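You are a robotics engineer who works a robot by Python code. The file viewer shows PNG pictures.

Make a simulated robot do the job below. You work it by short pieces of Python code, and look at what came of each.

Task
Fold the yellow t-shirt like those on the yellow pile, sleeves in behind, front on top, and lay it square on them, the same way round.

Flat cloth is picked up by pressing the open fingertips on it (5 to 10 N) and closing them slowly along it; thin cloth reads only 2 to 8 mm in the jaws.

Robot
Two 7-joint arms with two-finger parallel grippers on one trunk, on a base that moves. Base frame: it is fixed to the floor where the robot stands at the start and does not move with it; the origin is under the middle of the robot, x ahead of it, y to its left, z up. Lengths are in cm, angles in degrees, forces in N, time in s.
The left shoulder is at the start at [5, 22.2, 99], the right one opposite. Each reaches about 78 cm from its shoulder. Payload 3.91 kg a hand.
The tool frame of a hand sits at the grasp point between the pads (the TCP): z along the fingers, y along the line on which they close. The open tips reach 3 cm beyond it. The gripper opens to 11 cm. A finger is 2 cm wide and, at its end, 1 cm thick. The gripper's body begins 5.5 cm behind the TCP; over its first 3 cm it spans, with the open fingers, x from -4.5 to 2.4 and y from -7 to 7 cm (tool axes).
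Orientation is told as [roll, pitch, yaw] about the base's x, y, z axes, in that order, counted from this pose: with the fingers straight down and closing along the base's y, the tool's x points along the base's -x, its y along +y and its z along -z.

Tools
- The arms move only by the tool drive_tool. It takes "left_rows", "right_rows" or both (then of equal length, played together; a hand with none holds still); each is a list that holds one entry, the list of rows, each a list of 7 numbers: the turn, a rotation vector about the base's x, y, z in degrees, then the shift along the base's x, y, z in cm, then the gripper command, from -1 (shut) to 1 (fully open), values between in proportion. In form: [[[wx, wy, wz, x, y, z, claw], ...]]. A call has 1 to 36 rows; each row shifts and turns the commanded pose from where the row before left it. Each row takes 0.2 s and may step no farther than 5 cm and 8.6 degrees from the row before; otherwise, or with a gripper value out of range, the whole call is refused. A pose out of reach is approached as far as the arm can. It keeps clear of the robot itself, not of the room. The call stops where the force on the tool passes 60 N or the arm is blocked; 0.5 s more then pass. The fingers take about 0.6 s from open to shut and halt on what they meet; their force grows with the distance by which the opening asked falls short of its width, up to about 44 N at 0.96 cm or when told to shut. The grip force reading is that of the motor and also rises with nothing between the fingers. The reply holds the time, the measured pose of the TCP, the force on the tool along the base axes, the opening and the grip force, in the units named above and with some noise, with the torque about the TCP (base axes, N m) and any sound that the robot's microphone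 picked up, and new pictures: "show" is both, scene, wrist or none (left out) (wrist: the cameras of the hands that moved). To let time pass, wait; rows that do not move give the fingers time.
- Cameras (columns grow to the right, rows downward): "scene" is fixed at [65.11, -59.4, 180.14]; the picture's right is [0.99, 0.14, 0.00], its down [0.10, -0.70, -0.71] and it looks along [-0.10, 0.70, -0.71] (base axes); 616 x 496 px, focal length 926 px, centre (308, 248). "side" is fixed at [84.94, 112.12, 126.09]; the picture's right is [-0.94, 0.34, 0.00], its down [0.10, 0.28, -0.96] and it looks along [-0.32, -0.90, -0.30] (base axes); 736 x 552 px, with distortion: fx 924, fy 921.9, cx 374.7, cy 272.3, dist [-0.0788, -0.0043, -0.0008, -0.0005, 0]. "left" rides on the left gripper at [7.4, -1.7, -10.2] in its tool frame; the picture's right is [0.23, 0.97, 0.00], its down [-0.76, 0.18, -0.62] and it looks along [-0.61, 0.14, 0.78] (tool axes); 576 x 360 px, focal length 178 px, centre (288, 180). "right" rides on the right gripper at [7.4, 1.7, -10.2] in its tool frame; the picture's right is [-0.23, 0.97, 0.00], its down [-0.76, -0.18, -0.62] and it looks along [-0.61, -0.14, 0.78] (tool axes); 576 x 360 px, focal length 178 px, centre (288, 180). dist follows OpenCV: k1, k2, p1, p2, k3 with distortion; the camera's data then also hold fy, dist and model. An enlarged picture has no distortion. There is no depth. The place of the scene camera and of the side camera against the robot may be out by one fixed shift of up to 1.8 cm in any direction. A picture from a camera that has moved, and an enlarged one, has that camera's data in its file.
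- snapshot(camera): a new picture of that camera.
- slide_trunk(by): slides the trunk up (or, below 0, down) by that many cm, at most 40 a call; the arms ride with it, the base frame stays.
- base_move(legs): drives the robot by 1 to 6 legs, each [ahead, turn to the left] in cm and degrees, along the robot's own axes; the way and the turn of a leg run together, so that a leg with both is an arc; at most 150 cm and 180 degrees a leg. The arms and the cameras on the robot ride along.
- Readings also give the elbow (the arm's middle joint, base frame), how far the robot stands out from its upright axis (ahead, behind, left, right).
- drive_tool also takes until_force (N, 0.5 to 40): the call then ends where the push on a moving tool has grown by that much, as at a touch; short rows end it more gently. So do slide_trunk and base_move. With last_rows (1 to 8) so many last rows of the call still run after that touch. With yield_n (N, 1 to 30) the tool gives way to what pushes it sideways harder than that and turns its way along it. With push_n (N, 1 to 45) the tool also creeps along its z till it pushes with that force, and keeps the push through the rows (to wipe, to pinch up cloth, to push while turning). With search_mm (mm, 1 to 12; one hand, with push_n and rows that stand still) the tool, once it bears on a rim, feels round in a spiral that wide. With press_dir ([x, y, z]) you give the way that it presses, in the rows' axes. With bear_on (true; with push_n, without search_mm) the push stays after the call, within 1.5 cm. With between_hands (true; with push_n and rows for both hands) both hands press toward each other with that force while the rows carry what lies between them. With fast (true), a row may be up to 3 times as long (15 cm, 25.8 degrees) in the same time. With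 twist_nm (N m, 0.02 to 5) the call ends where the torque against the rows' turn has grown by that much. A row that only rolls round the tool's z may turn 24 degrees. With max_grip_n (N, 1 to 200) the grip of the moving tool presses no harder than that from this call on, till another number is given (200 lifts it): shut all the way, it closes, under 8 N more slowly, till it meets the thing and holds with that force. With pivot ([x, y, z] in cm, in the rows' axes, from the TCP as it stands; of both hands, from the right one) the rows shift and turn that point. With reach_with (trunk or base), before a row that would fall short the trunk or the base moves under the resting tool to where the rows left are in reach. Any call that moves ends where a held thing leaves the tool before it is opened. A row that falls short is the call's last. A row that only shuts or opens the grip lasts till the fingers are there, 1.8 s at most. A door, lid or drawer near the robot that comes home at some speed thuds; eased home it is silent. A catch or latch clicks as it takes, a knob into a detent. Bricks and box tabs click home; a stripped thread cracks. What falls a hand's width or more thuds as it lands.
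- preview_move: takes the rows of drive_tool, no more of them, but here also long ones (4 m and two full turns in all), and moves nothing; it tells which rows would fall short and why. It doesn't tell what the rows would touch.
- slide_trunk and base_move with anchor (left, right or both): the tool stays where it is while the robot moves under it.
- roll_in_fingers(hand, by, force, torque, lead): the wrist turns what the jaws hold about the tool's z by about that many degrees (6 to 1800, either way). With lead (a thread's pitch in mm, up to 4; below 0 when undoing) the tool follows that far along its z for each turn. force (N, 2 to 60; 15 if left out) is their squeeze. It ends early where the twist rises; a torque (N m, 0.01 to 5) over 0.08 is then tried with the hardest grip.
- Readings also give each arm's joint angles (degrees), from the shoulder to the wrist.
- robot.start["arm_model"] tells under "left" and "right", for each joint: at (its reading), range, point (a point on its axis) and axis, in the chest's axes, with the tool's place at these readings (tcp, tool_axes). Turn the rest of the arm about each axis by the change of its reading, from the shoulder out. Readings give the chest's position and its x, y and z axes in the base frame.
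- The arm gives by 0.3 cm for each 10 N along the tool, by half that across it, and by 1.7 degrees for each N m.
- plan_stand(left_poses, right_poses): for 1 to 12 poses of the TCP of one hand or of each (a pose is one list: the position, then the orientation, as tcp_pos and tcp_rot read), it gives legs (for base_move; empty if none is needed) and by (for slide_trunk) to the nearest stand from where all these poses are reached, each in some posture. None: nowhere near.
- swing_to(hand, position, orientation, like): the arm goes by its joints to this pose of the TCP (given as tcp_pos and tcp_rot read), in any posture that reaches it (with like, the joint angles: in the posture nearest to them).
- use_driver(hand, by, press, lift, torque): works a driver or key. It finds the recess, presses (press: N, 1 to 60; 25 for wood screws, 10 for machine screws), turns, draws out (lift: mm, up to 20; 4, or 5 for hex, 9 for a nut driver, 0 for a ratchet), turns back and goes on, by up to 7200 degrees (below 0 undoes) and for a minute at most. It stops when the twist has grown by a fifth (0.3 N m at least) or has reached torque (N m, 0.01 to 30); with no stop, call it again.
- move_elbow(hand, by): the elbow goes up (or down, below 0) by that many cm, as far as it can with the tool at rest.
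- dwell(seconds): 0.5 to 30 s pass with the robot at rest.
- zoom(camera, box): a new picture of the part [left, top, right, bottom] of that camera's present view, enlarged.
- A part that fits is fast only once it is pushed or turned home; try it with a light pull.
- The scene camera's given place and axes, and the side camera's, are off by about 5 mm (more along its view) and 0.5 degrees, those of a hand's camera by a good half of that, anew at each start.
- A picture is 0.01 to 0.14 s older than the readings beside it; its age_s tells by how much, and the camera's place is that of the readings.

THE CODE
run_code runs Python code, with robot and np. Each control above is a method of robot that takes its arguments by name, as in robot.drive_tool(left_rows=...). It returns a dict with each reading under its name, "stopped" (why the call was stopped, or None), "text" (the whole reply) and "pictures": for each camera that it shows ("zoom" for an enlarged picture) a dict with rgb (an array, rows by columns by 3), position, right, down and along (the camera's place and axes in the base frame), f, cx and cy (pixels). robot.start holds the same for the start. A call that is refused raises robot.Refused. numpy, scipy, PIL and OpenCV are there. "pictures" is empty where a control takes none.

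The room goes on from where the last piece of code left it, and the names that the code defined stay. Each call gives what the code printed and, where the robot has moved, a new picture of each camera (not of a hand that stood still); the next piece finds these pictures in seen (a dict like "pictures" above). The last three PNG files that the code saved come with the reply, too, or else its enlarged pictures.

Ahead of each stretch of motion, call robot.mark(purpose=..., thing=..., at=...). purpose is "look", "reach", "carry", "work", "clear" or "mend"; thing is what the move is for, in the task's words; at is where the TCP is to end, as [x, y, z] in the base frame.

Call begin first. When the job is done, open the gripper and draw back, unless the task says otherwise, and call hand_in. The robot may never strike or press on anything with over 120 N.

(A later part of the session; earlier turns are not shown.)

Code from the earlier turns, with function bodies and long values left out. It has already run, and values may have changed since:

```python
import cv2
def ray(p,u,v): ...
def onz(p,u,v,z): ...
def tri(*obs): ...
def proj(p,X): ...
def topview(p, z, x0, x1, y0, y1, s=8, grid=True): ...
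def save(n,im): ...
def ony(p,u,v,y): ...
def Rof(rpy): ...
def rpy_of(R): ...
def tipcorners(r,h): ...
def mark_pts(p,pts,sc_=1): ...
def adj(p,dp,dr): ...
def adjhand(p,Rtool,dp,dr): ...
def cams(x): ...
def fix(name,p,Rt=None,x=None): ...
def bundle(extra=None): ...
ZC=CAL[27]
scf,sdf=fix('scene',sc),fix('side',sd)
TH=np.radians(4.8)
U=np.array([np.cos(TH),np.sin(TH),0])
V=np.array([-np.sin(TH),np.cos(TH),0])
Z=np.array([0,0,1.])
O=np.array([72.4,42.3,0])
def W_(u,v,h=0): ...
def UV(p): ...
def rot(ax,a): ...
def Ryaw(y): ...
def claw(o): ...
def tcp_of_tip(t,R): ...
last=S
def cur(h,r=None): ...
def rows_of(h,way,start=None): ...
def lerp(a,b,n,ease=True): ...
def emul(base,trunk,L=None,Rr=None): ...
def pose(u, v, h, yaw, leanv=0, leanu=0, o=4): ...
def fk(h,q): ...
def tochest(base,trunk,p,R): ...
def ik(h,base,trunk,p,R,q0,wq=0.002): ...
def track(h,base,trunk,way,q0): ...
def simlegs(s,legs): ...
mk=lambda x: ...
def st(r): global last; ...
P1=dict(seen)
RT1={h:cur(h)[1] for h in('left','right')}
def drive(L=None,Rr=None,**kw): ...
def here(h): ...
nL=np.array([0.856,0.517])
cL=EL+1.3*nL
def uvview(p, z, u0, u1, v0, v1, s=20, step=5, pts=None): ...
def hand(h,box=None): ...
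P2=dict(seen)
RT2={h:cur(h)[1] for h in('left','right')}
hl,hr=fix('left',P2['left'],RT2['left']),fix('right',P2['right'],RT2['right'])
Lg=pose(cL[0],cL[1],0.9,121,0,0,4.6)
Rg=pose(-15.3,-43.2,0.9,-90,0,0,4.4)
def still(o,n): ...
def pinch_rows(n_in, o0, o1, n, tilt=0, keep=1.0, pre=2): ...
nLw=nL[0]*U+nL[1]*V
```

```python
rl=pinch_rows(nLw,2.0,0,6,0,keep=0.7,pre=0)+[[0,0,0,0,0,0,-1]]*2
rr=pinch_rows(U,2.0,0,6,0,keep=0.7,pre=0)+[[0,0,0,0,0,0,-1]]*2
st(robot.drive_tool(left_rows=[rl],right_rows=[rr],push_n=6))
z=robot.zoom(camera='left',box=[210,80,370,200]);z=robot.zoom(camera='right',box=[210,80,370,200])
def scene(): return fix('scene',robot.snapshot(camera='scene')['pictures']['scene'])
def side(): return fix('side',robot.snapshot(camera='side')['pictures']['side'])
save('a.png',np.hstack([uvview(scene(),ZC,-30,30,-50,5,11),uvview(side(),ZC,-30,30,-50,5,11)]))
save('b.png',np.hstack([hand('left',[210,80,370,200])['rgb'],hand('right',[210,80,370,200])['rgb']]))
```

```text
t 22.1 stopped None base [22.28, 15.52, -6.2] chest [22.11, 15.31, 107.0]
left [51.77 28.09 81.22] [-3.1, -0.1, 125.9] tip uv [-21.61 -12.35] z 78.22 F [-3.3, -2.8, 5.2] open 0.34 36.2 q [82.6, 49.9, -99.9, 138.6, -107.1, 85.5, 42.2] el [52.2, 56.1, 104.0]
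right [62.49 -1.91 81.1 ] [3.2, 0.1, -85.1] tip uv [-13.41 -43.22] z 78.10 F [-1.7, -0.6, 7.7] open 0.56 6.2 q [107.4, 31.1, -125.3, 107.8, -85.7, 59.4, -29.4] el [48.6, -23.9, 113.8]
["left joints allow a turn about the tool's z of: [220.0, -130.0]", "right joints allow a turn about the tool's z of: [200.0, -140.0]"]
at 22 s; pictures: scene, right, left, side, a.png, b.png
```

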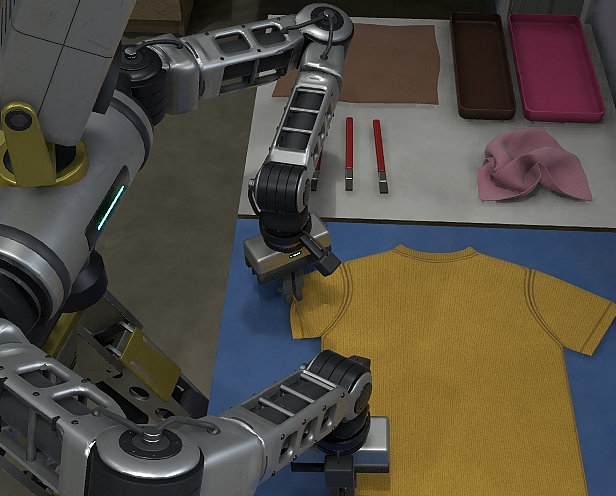

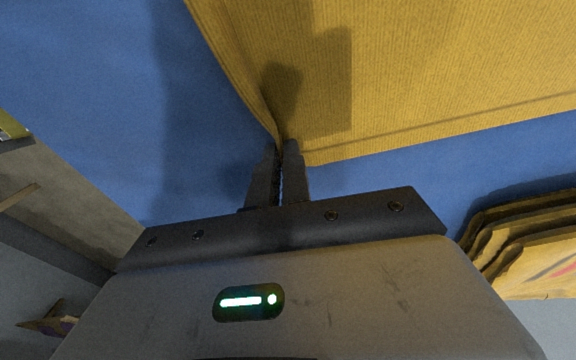

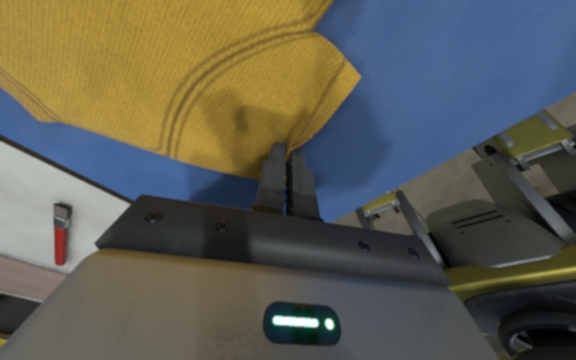

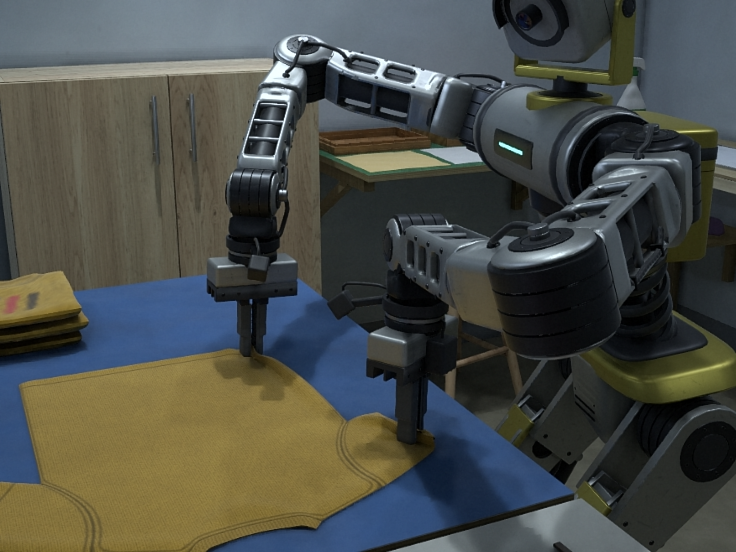

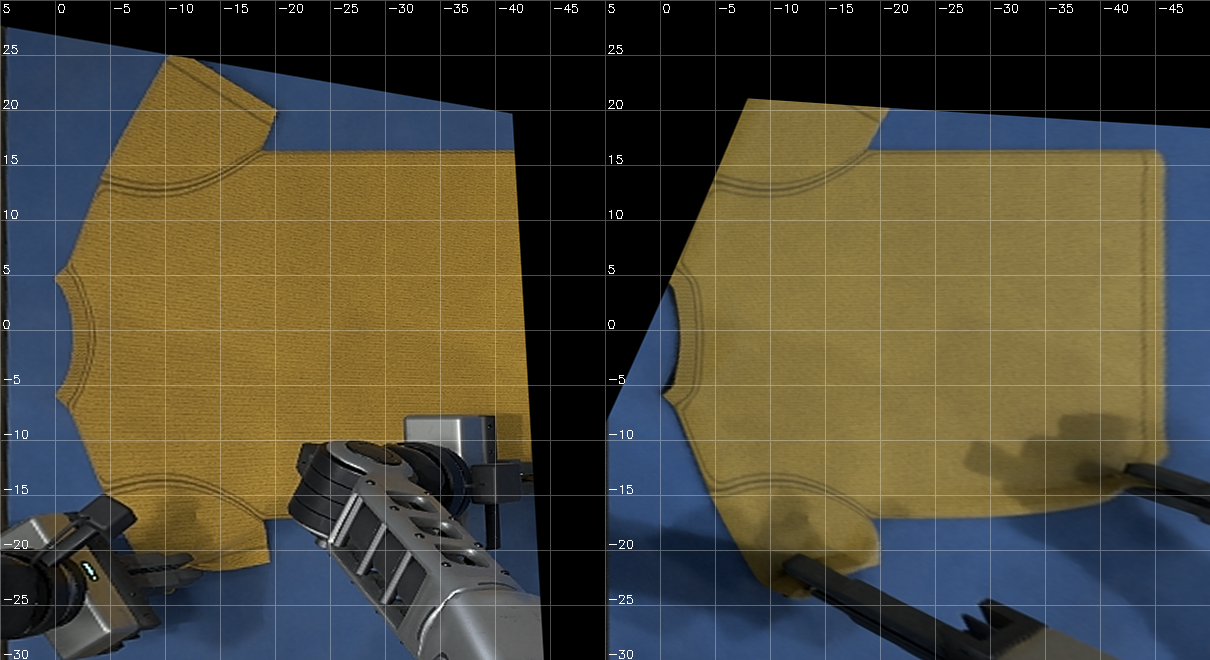

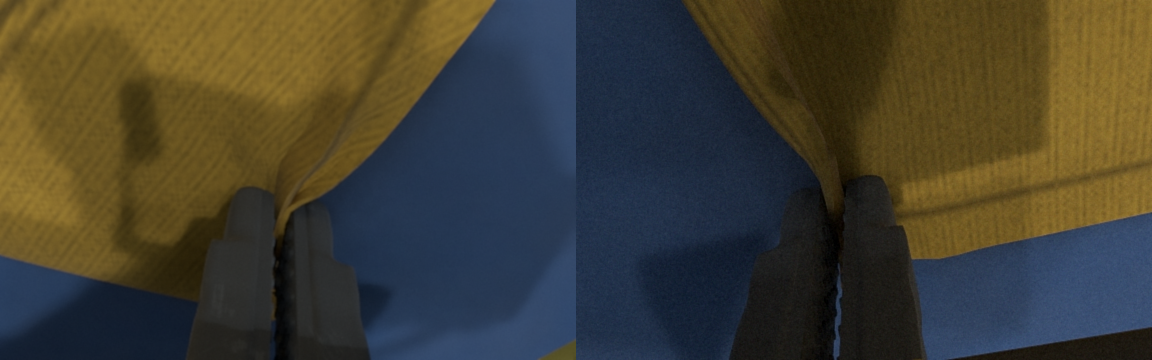

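```python
def arc(u0,u1,v0,v1,H,h0,h1,yaw0,yaw1,lv0,lv1,lu,ts):
    out=[]
    for t in ts:
        a=np.pi*t;s=(1-np.cos(a))/2
        out.append(pose(u0+(u1-u0)*s,v0+(v1-v0)*s,h0+(h1-h0)*t+(H-(h0+h1)/2)*np.sin(a),yaw0+(yaw1-yaw0)*s,lv0+(lv1-lv0)*t,lu*np.sin(a),0))
    return out
ts=np.linspace(0,1,21)[1:];ts=0.6*ts+0.4*ts*ts*(3-2*ts)
AL=arc(-21.6,1.7,-12.35,-12.35,10.8,0.4,1.7,121,61,-3,24,14,ts)
AR=arc(-13.4,-6.2,-43.2,-43.2,3.9,0.3,1.7,-90,-90,-3,28,0,ts)
print(robot.preview_move(left_rows=[rows_of('left',AL)],right_rows=[rows_of('right',AR)])['text'])
robot.mark(purpose='work',thing='fold the near side and sleeve of the yellow t-shirt in',at=[float(x) for x in AL[-1][0]])
drive(AL[:11],AR[:11])
```

```text
every row is in reach
t 24.8 stopped None base [22.28, 15.52, -6.2] chest [22.17, 15.31, 106.96]
left [66.47 28.74 91.15] [13.1, -13.2, 89.9] tip uv [ -7.66 -12.29] z 88.31 F [-2.3, -2.1, -1.1] open 0.34 35.8 q [99.3, 34.8, -98.6, 93.3, -76.4, 103.7, -24.2] el [56.3, 49.5, 110.8]
right [67.75 -1.44 84.39] [-14.6, -0.3, -85.1] tip uv [ -9.05 -43.21] z 81.49 F [-0.8, 0.1, -0.8] open 0.5 4.8 q [102.2, 20.0, -118.2, 76.9, -63.2, 81.5, -52.4] el [51.8, -18.8, 112.1]
["left joints allow a turn about the tool's z of: [150.0, -200.0]", "right joints allow a turn about the tool's z of: [230.0, -120.0]"]
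at 25 s; pictures: scene, right, left, side
```

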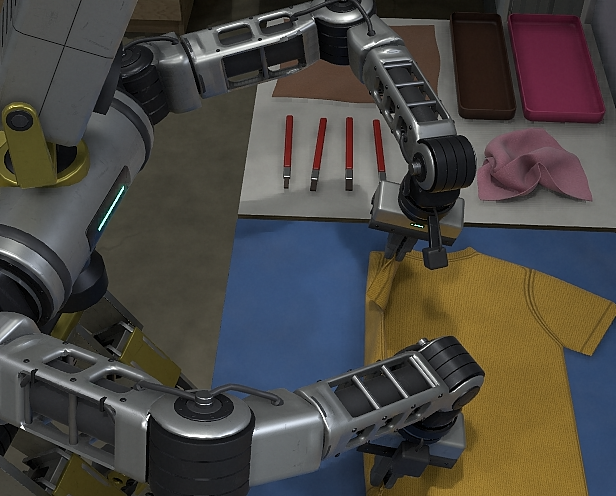

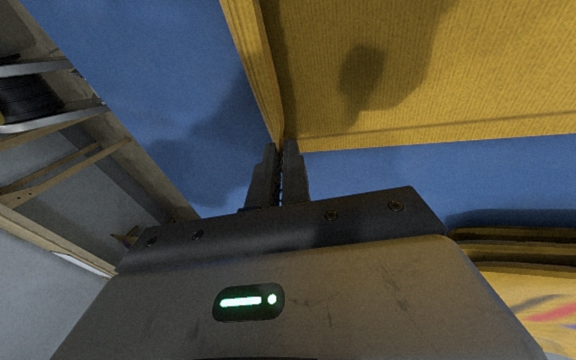

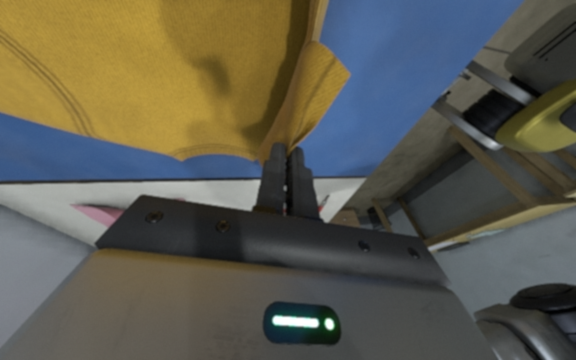

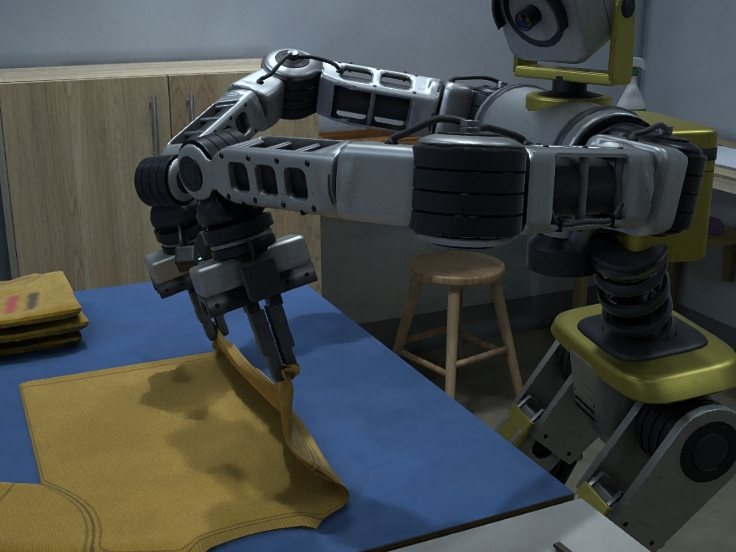

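```python
drive(AL[11:],AR[11:])
save('a.png',np.hstack([uvview(scene(),ZC+0.3,-20,30,-50,5,11),uvview(side(),ZC+0.3,-20,30,-50,5,11)]))
save('b.png',robot.zoom(camera='side',box=[100,320,400,545])['pictures']['zoom']['rgb'])
save('c.png',np.hstack([hand('left',[150,20,430,220])['rgb'],hand('right',[150,20,430,220])['rgb']]))
```

```text
t 28.0 stopped None base [22.28, 15.52, -6.2] chest [22.17, 15.31, 106.96]
left [76.35 30.26 82.22] [21.5, 11.3, 68.0] tip uv [  1.7  -12.32] z 79.48 F [-0.5, -0.3, -0.1] open 0.34 35.9 q [84.2, 22.6, -94.8, 46.3, -75.3, 101.1, -83.8] el [58.5, 43.4, 103.9]
right [71.23 -1.21 82.1 ] [-28.1, 0.3, -85.4] tip uv [ -6.22 -43.24] z 79.45 F [-1.1, -0.4, 0.2] open 0.34 43.9 q [90.8, 4.6, -117.6, 40.2, -57.6, 99.5, -69.3] el [54.4, -11.1, 106.4]
["left joints allow a turn about the tool's z of: [80.0, -260.0]", "right joints allow a turn about the tool's z of: [250.0, -100.0]"]
at 28 s; pictures: scene, right, left, side, a.png, b.png, c.png
```

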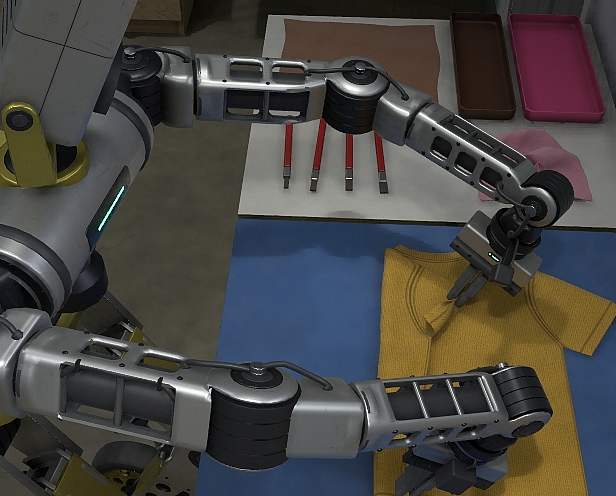

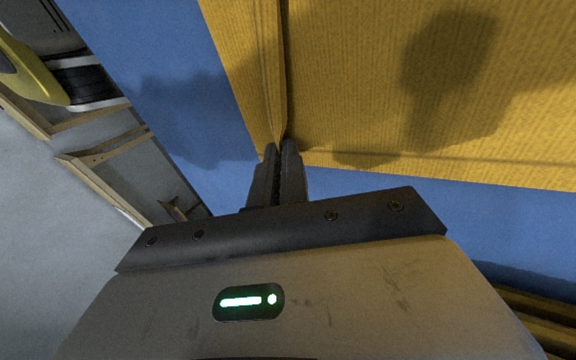

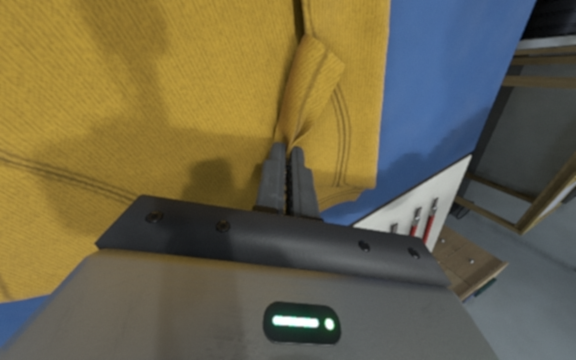

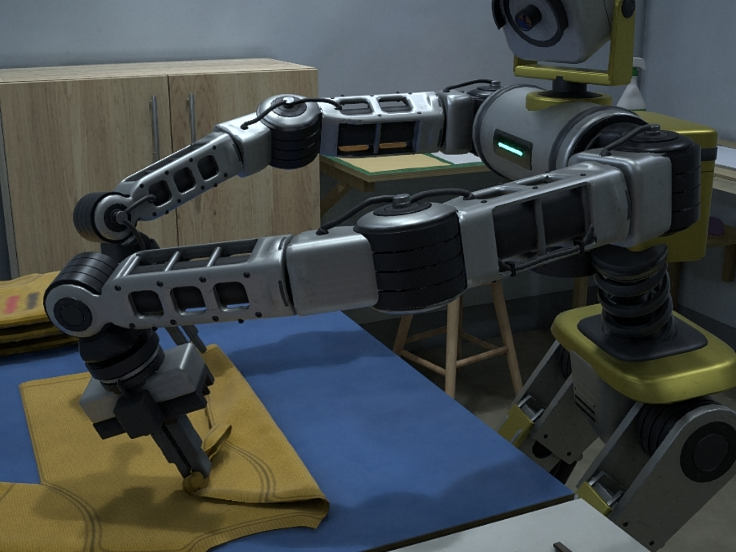

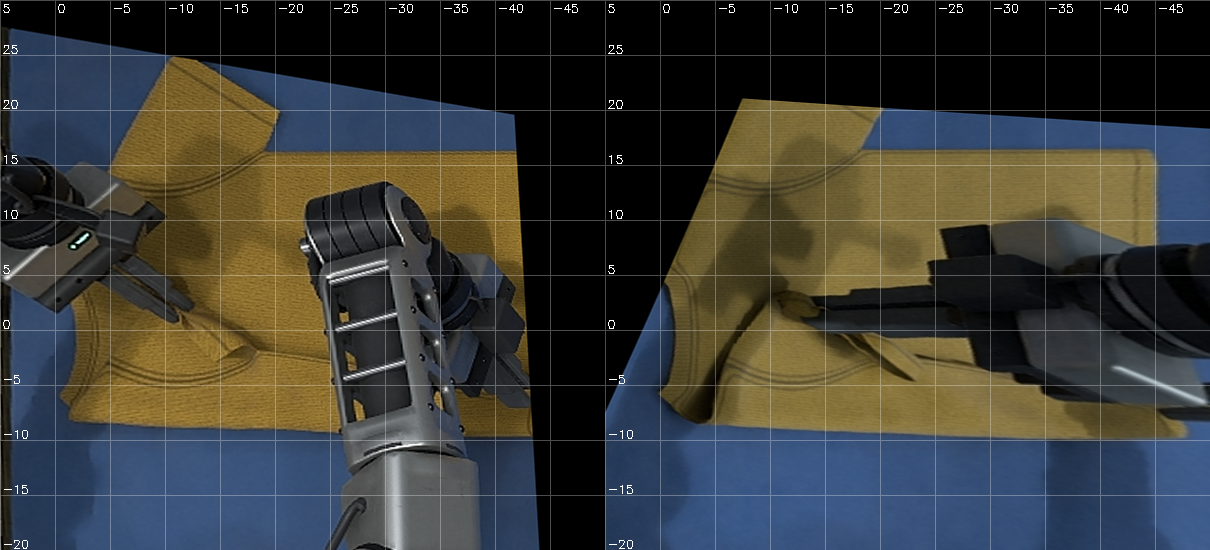

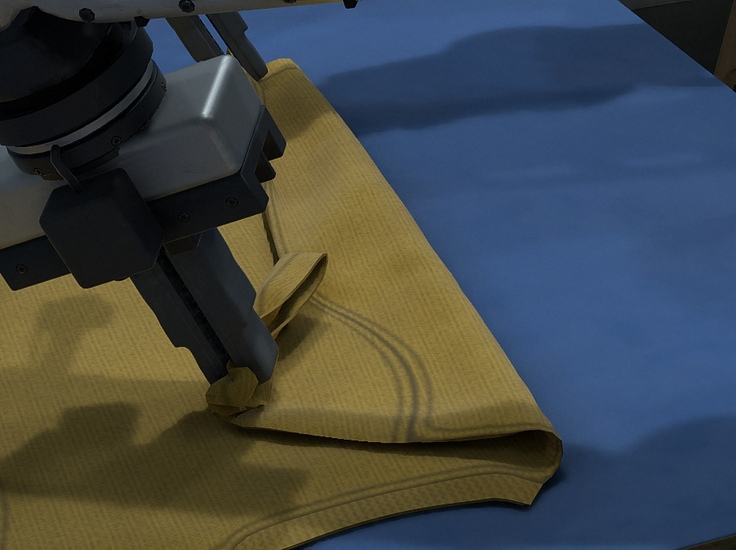

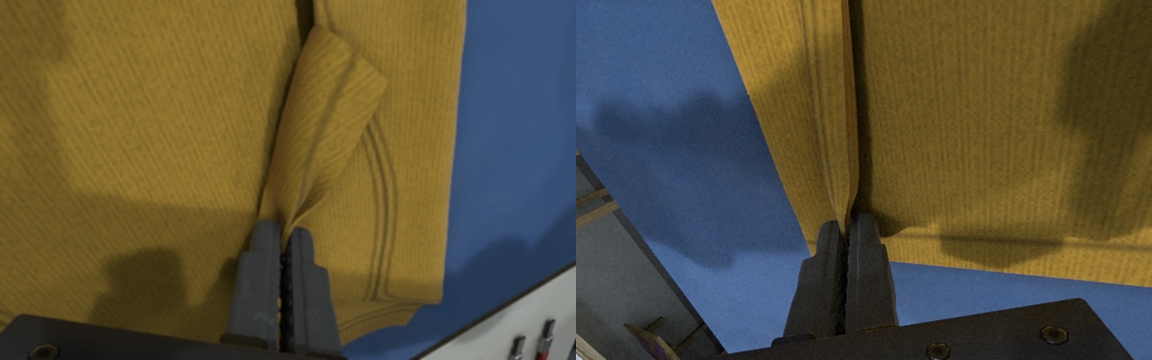

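```python
wl=[pose(1.2,-12.35,2.2,61,24,0,0),pose(0.5,-12.35,2.4,61,24,0,0),pose(-0.1,-12.35,2.1,61,24,0,0),pose(-0.4,-12.35,1.7,61,24,0,0)]
drive(wl,None)
save('a.png',uvview(scene(),ZC+0.3,-20,30,-50,5,14))
save('b.png',robot.zoom(camera='side',box=[100,320,400,545])['pictures']['zoom']['rgb'])
```

```text
t 29.4 stopped None base [22.28, 15.52, -6.2] chest [22.18, 15.31, 106.96]
left [74.26 30.1  82.25] [21.3, 11.7, 68.1] tip uv [ -0.4  -12.33] z 79.51 F [-0.1, -0.3, 0.7] open 0.34 36.0 q [84.1, 27.7, -94.2, 57.2, -74.7, 99.4, -78.1] el [57.8, 46.0, 104.0]
right [71.24 -1.23 82.12] [-28.1, 0.2, -85.4] tip uv [ -6.21 -43.27] z 79.47 F [-1.1, -0.5, 0.4] open 0.34 43.7 q [90.8, 4.6, -117.6, 40.3, -57.6, 99.4, -69.3] el [54.4, -11.1, 106.5]
["left joints allow a turn about the tool's z of: [90.0, -260.0]"]
at 29 s; pictures: scene, left, side, a.png, b.png
```

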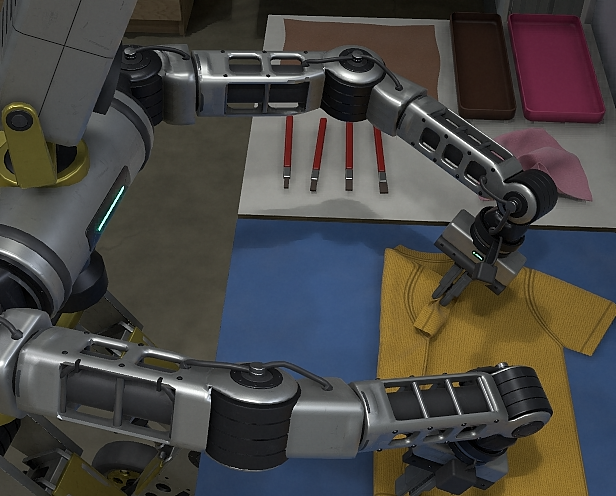

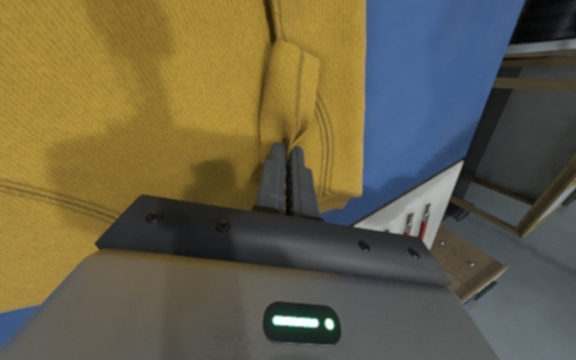

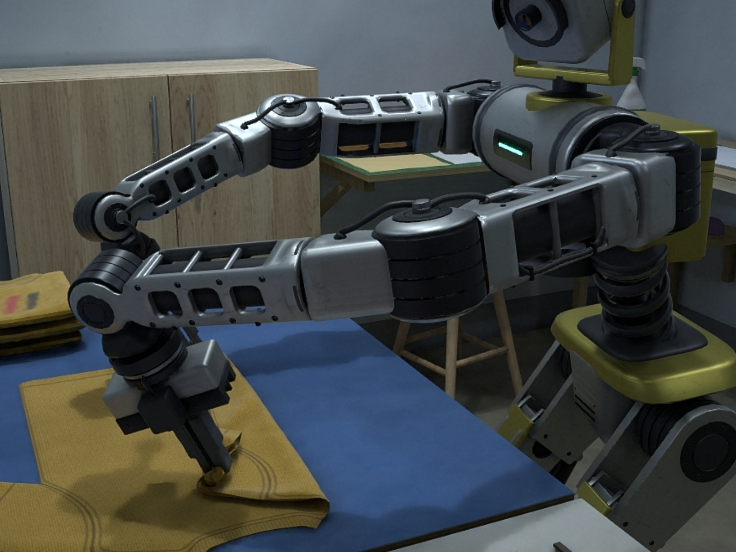

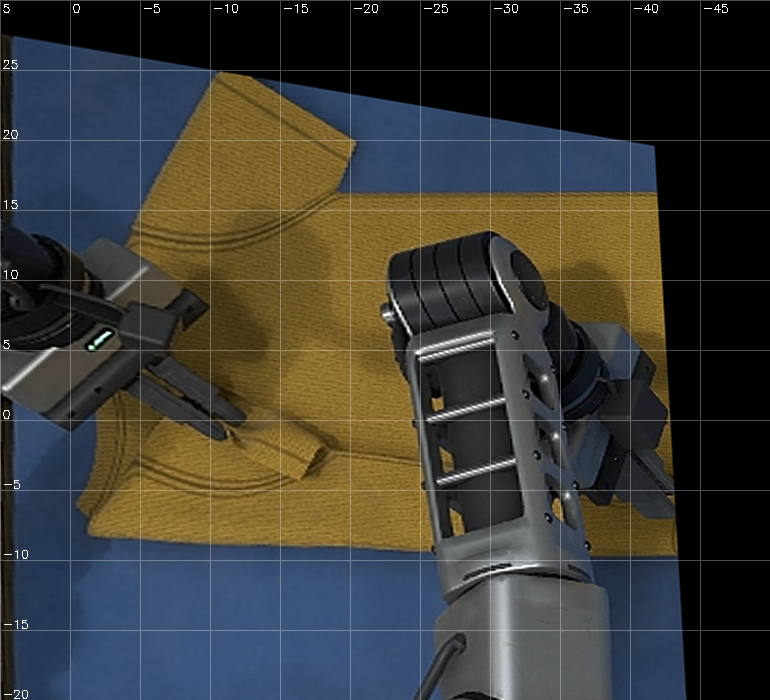

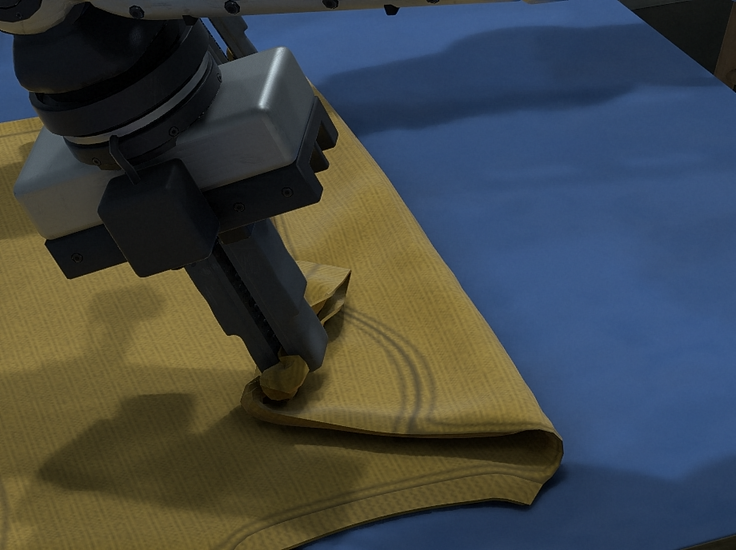

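```python
wl=[pose(0.4,-12.35,1.9,61,24,0,0),pose(1.3,-12.35,1.8,61,24,0,0),pose(1.8,-12.35,1.7,61,24,0,0),pose(2.0,-12.35,1.8,61,23,0,1.2),pose(2.5,-12.2,2.0,61,22,0,2.4),pose(3.1,-12.0,2.1,61,20,0,3),pose(3.9,-11.8,2.2,61,18,0,3),pose(4.9,-11.8,2.5,61,15,0,3),pose(6,-11.9,3.2,60,12,0,3.2),pose(7.2,-12.2,4.4,60,9,0,3.6),pose(8.4,-12.5,5.8,59,6,0,4),pose(9.4,-12.8,6.8,59,3,0,4.4),pose(10,-13,7.2,59,1,0,4.6)]
r0=pose(-6.2,-43.2,1.7,-90,28,0,0)
wr=[r0,r0,r0,pose(-6,-43.2,1.8,-90,27,0,1.2),pose(-5.5,-43.2,2.0,-90,26,0,2.4),pose(-4.9,-43.2,2.1,-90,24,0,3),pose(-4.1,-43.2,2.2,-90,21,0,3),pose(-3.1,-43.2,2.5,-90,18,0,3),pose(-2,-43.2,3.2,-90,14,0,3.2),pose(-0.8,-43.2,4.4,-90,10,0,3.6),pose(0.4,-43.2,5.8,-90,7,0,4),pose(1.5,-43.2,6.8,-90,4,0,4.2),pose(2.2,-43.2,7.2,-90,1,0,4.2)]
print(robot.preview_move(left_rows=[rows_of('left',wl)],right_rows=[rows_of('right',wr)])['text'])
robot.mark(purpose='clear',thing='near side of the yellow t-shirt',at=[float(x) for x in wl[-1][0]])
drive(wl,wr)
save('a.png',np.hstack([uvview(scene(),ZC+0.3,-20,30,-50,5,11),uvview(side(),ZC+0.3,-20,30,-50,5,11)]))
save('b.png',robot.zoom(camera='side',box=[100,320,400,545])['pictures']['zoom']['rgb'])
```

```text
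every row is in reach
t 32.6 stopped None base [22.28, 15.52, -6.2] chest [22.18, 15.31, 107.09]
left [83.58 30.21 88.02] [1.1, 0.5, 64.0] tip uv [ 10.07 -12.98] z 85.02 F [-1.3, -0.5, -1.6] open 4.43 0.1 q [91.8, 23.4, -94.6, 49.4, -85.6, 89.2, -84.0] el [58.5, 43.8, 107.8]
right [78.22 -0.5  88.08] [-0.7, -0.1, -85.1] tip uv [  2.18 -43.14] z 85.08 F [-1.8, -1.5, -0.7] open 4.3 0.0 q [102.1, 10.0, -117.4, 53.5, -64.7, 78.3, -63.2] el [53.4, -13.8, 112.4]
["left joints allow a turn about the tool's z of: [80.0, -260.0]", "right joints allow a turn about the tool's z of: [240.0, -110.0]"]
at 33 s; pictures: scene, right, left, side, a.png, b.png
```

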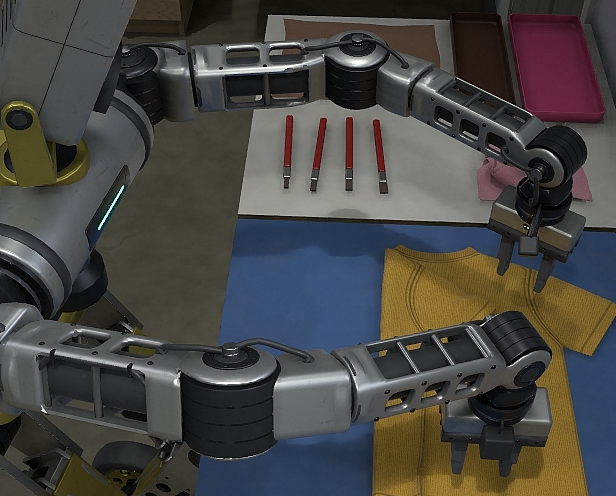

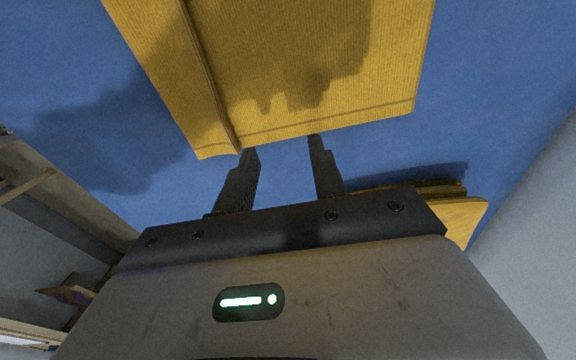

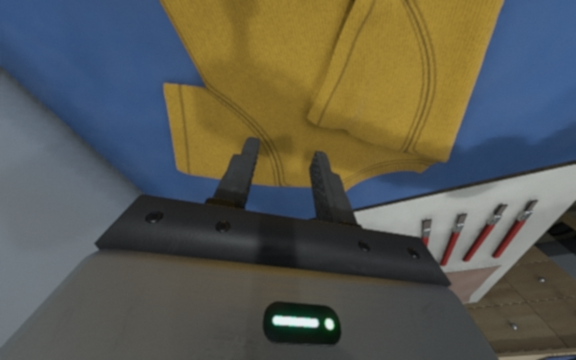

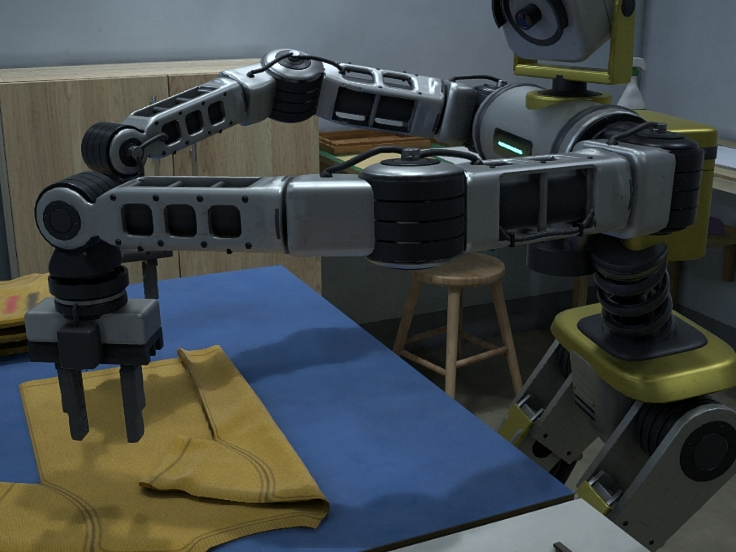

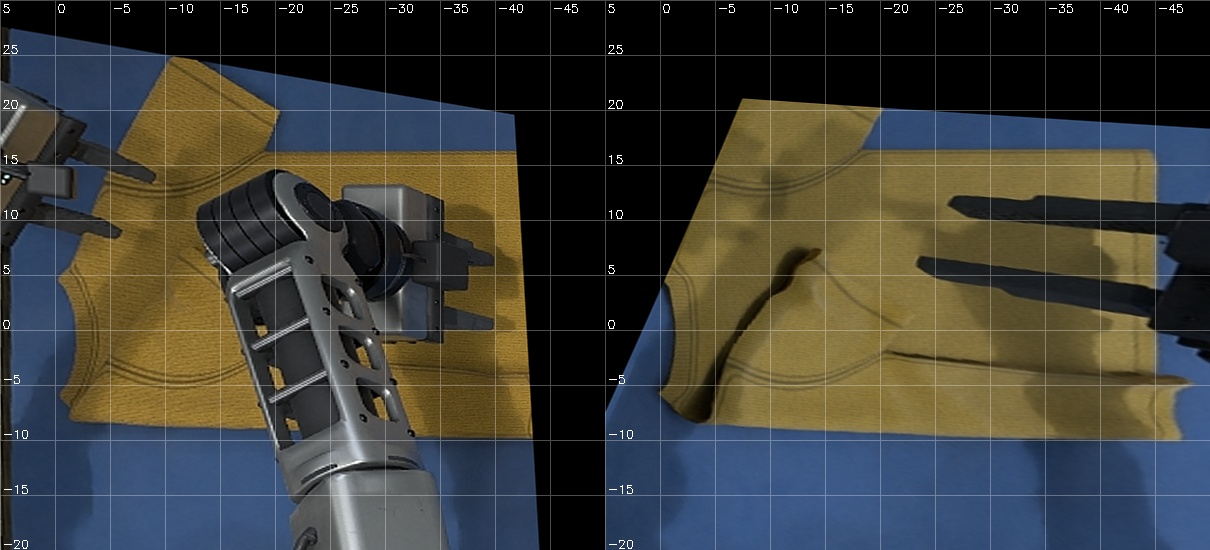

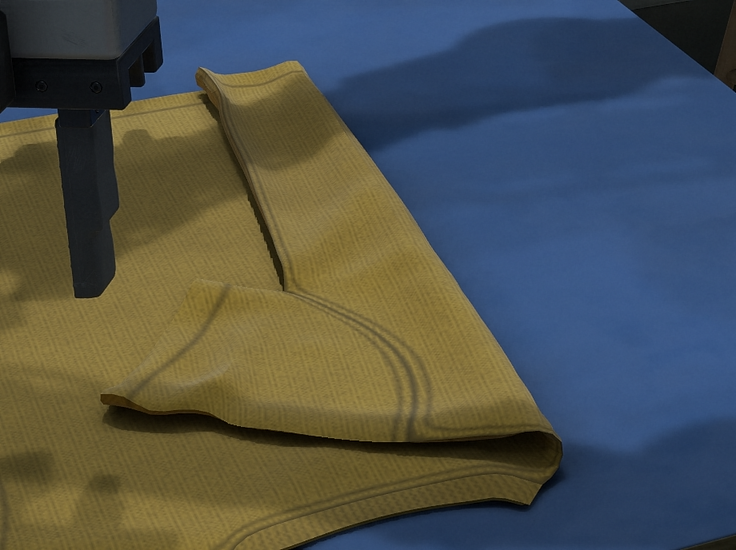

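```python
robot.mark(purpose='reach',thing='far sleeve and far hem corner of the yellow t-shirt',at=[96.2,30.8,81.1])
st(robot.base_move(legs=[[12.4,2.0]]))
P3={h:hand(h) for h in('left','right')}
save('a.png',np.hstack([uvview(P3['left'],ZC,10,30,-25,-3,25,pts=tipcorners(last,'left')),uvview(P3['right'],ZC,5,25,-50,-30,25,pts=tipcorners(last,'right'))]))
zP=hand('right',[200,130,420,260]);save('b.png',zP['rgb'])
```

```text
t 37.2 stopped stopped in leg 1: the robot was blocked (the scanner: something stands in the base's way); the commanded pose is now the measured one base [30.03, 14.7, -4.6] chest [30.16, 14.54, 107.09]
left [91.19 30.83 88.01] [1.1, 0.5, 65.3] tip uv [ 17.7 -13. ] z 85.01 F [-1.1, -0.3, 0.2] open 4.43 0.1 q [91.8, 23.4, -94.6, 49.5, -85.6, 89.2, -84.0] el [65.8, 43.9, 107.8]
right [86.55  0.01 88.07] [-0.7, -0.1, -83.8] tip uv [ 10.53 -43.33] z 85.07 F [-0.3, -0.7, -0.1] open 4.3 0.1 q [102.1, 10.0, -117.4, 53.4, -64.7, 78.4, -63.2] el [62.1, -13.9, 112.4]
['stops so far: 1', "stopped in leg 1: the robot was blocked (the scanner: something stands in the base's way); the commanded pose is now the measured one"]
at 37 s; pictures: scene, right, left, side, a.png, b.png
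```

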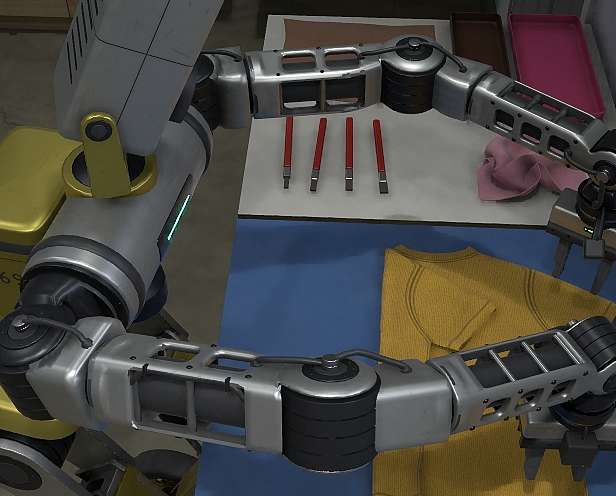

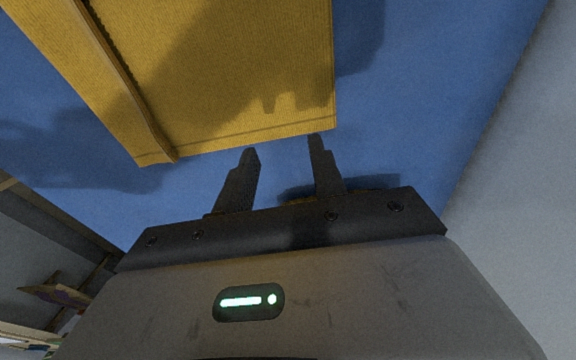

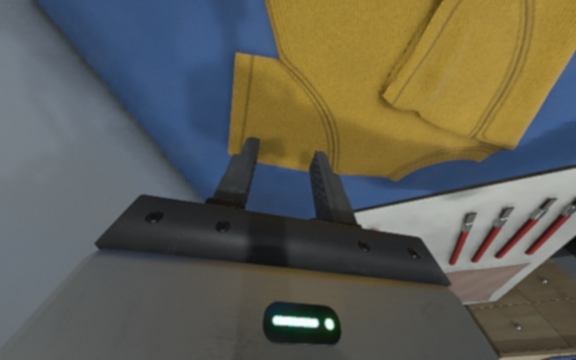

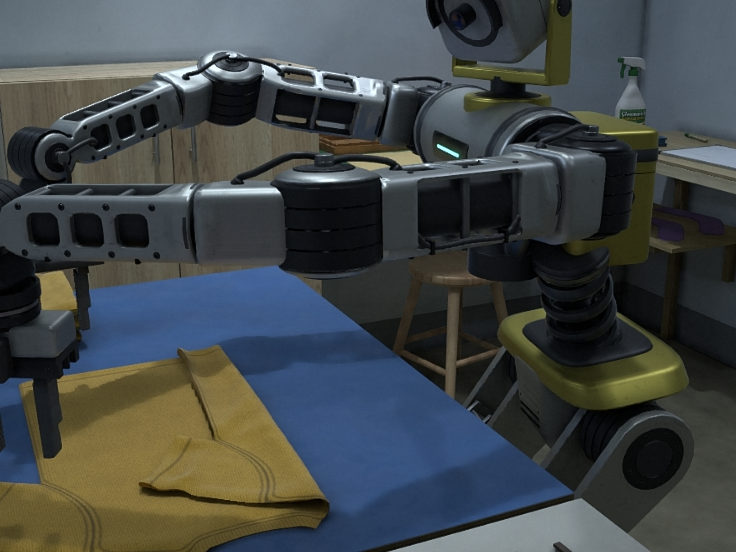

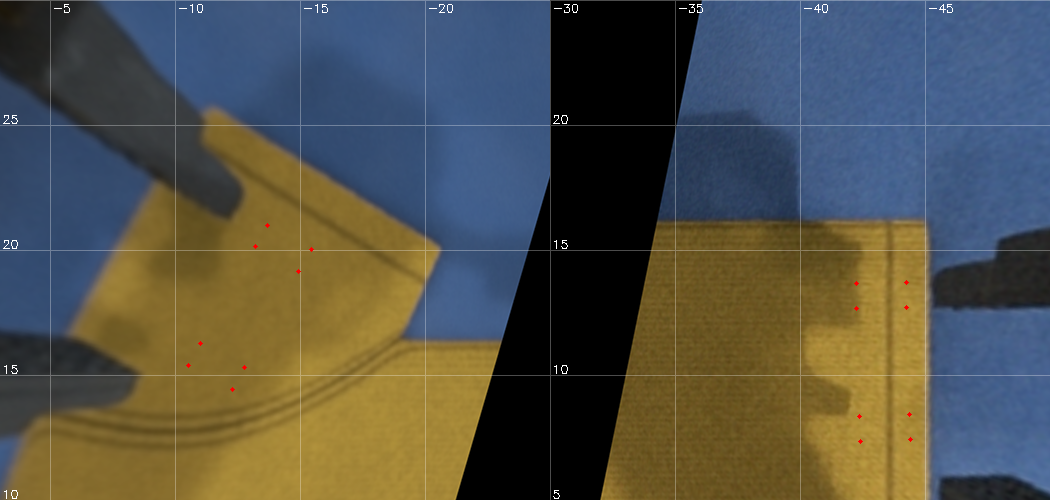

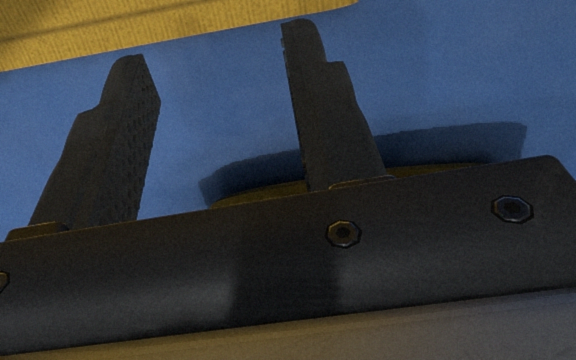

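```python
for q4 in (2,10,15,20,30,40,50):
    _,_,pts=fk('left',[90,30,-90,q4,-90,90,0]);print(q4,np.linalg.norm(pts[5]-pts[1]))
B=[*last['chest position'][:2],last['robot x, y, heading'][2]]
nF=np.array([-0.856,0.517]);EF=np.array([25.75,-11.4])+3.4*np.array([-0.517,-0.856]);cF=EF+1.4*nF;print(cF)
for tz in (107,104,100):
  for lu in (0,10,20):
    R=rot(nF[0]*U+nF[1]*V,-lu)@Ryaw(59+4.8);p=tcp_of_tip(W_(*cF,0.3),R)
    q,e,pts=ik('left',B,tz,p,R,np.array(last['left_joint angles']));print(tz,lu,q.round(0),round(e,2),pts[5],np.linalg.norm(pts[5]-pts[1]))
  for lu in (0,10,20):
    p,R,_=pose(14.9,-43.2,0.3,-90,0,lu)
    q,e,pts=ik('right',B,tz,p,R,np.array(last['right_joint angles']));print(tz,'R',lu,q.round(0),round(e,2),pts[5],np.linalg.norm(pts[5]-pts[1]))
print(robot.preview_move(left_rows=[rows_of('left',[pose(*cF,0.3,59)])],right_rows=[rows_of('right',[pose(14.9,-43.2,0.3,-90)])])['text'])
```

```text
2 58.63211554650677
10 58.696975862035465
15 58.592297572049866
20 58.37611567944985
30 57.611100143891676
40 56.407756442214875
50 54.7752511015294
[ 22.79 -13.59]
107 0 [  84.    3.  -94.    8.  -86.   82. -107.] 1.07 [ 94.98  30.78 100.2 ] 58.70764657732499
107 10 [  84.   -0. -100.    9.  -91.   80. -101.] 0.07 [94.48 27.25 99.77] 58.70566227541906
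107 20 [  85.    5. -105.   27.  -98.   79.  -87.] 0.0 [92.91 23.92 98.77] 57.92640243370986
107 R 0 [  87.   -6. -117.   17.  -65.   80.  -79.] 0.01 [ 90.85   0.5  100.1 ] 58.52585968045191
107 R 10 [  86.   -1. -112.   18.  -60.   78.  -83.] 0.01 [91.17 -3.3  99.77] 58.45289341005509
107 R 20 [  83.   -1. -107.   10.  -54.   81.  -92.] 0.03 [91.46 -6.99 98.78] 58.68579641328421
104 0 [  87.    3.  -94.    8.  -86.   85. -107.] 0.85 [ 95.25  30.76 100.14] 58.70763983091406
104 10 [  87.    4. -100.   18.  -91.   83.  -97.] 0.01 [94.55 27.24 99.77] 58.48826278148493
104 20 [  89.    7. -105.   30.  -98.   82.  -86.] 0.0 [92.91 23.92 98.77] 57.57745878057258
104 R 0 [  91.   -3. -117.   22.  -64.   81.  -76.] 0.0 [ 90.86   0.5  100.1 ] 58.25190884302353
104 R 10 [  90.    1. -112.   23.  -60.   80.  -81.] 0.0 [91.18 -3.3  99.77] 58.16037414571016
104 R 20 [  88.    4. -107.   20.  -54.   80.  -87.] 0.0 [91.49 -6.99 98.78] 58.36699972829586
100 0 [  90.    3.  -94.    8.  -86.   89. -107.] 0.74 [ 95.37  30.75 100.1 ] 58.70763369023499
100 10 [ 91.   6. -99.  21. -91.  87. -96.] 0.0 [94.56 27.24 99.76] 58.3369869863194
100 20 [  93.    8. -104.   32.  -97.   86.  -86.] 0.0 [92.92 23.92 98.77] 57.352978349093135
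100 R 0 [  95.   -2. -116.   24.  -63.   85.  -76.] 0.0 [ 90.86   0.5  100.1 ] 58.12194932056032
100 R 10 [  94.    2. -112.   25.  -59.   83.  -79.] 0.0 [91.18 -3.3  99.77] 58.00712139372109
100 R 20 [  92.    6. -107.   24.  -54.   83.  -84.] 0.0 [91.49 -6.99 98.78] 58.14697648390532
left hand would fall short: row 1 (row 1: the arm is stretched; short by 1.9 cm and 0.0 degrees; no clear posture reaches the last pose from here; it does with the base 10.0 cm ahead and 0.0 to the left; it does with the tool turned by [-13.0, -27.0, 0.0] degrees about the base axes; with reach_with the robot looks for a place from which the rows are in reach)
at 37 s; pictures: scene, side
```

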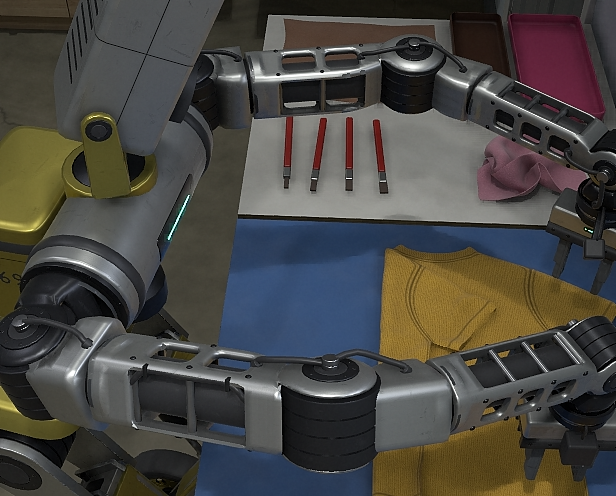

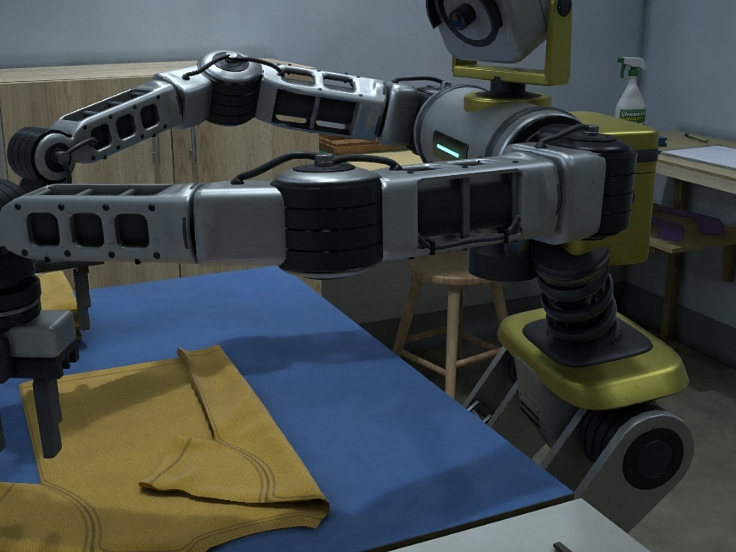

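```python
def pinchpose(c,h,n_in,yaw,lean=0,tilt=0,o=4.4):
    # lean about the closing line (right-handed about n_in), tilt lowers the outer finger
    n=n_in[0]*U+n_in[1]*V
    R=rot(np.cross(n,Z),tilt)@rot(n,lean)@Ryaw(yaw+np.degrees(TH))
    return (tcp_of_tip(W_(c[0],c[1],h),R),R,o)
EF=np.array([25.75,-11.4])+4.2*np.array([-0.517,-0.856]);cF=EF+1.5*nF;print(cF)
for tz in (107.1,102):
  for lean,tilt in ((-15,0),(-20,0),(-20,3),(-25,3)):
    w=pinchpose(cF,0.3+np.sin(np.radians(-lean))*0.9,nF,59,lean,tilt)
    print(tz,'L',lean,tilt,w[1][:,2],end=' ');emul(last['robot x, y, heading'],tz,[w],None)
  for c,ang,lean,tilt in ((14.6,0,0,0),(14.6,0,0,1.5),(14.6,0,0,3),(14.7,-12,10,3),(14.7,-15,15,3)):
    n=-np.array([np.cos(np.radians(ang)),np.sin(np.radians(ang))])
    w=pinchpose((c,-43.0),0.3+np.sin(np.radians(abs(lean)))*0.9,n,-90+ang,-lean,tilt)
    print(tz,'R',ang,lean,tilt,w[1][:,2],end=' ');emul(last['robot x, y, heading'],tz,None,[w])
```

```text
[ 22.29 -14.22]
107.1 L -15 0 [ 0.11  0.23 -0.97] every row is in reach
107.1 L -20 0 [ 0.15  0.31 -0.94] every row is in reach
107.1 L -20 3 [ 0.11  0.33 -0.94] every row is in reach
107.1 L -25 3 [ 0.14  0.4  -0.91] every row is in reach
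107.1 R 0 0 0 [ 0.  0. -1.] every row is in reach
107.1 R 0 0 1.5 [-0.03 -0.   -1.  ] every row is in reach
107.1 R 0 0 3 [-0.05 -0.   -1.  ] right hand would fall short: row 1 (row 1: the arm is stretched; short by 1.1 cm and 0.0 degrees; no clear posture reaches the last pose from here; it does with the base 10.0 cm ahead and 0.0 to the left; it does with the tool turned by [23.0, -19.0, -1.0] degrees about the base axes; with reach_with the robot looks for a place from which the rows are in reach)
107.1 R -12 10 3 [-0.03  0.18 -0.98] every row is in reach
107.1 R -15 15 3 [-0.    0.26 -0.96] every row is in reach
102 L -15 0 [ 0.11  0.23 -0.97] every row is in reach
102 L -20 0 [ 0.15  0.31 -0.94] every row is in reach
102 L -20 3 [ 0.11  0.33 -0.94] every row is in reach
102 L -25 3 [ 0.14  0.4  -0.91] every row is in reach
102 R 0 0 0 [ 0.  0. -1.] every row is in reach
102 R 0 0 1.5 [-0.03 -0.   -1.  ] every row is in reach
102 R 0 0 3 [-0.05 -0.   -1.  ] right hand would fall short: row 1 (row 1: the arm is stretched; short by 0.5 cm and 0.0 degrees; no clear posture reaches the last pose from here; it does with the base 10.0 cm ahead and 0.0 to the left; it does with the tool turned by [1.0, -15.0, 0.0] degrees about the base axes; with reach_with the robot looks for a place from which the rows are in reach)
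102 R -12 10 3 [-0.03  0.18 -0.98] every row is in reach
102 R -15 15 3 [-0.    0.26 -0.96] every row is in reach
at 37 s; pictures: scene, side
```

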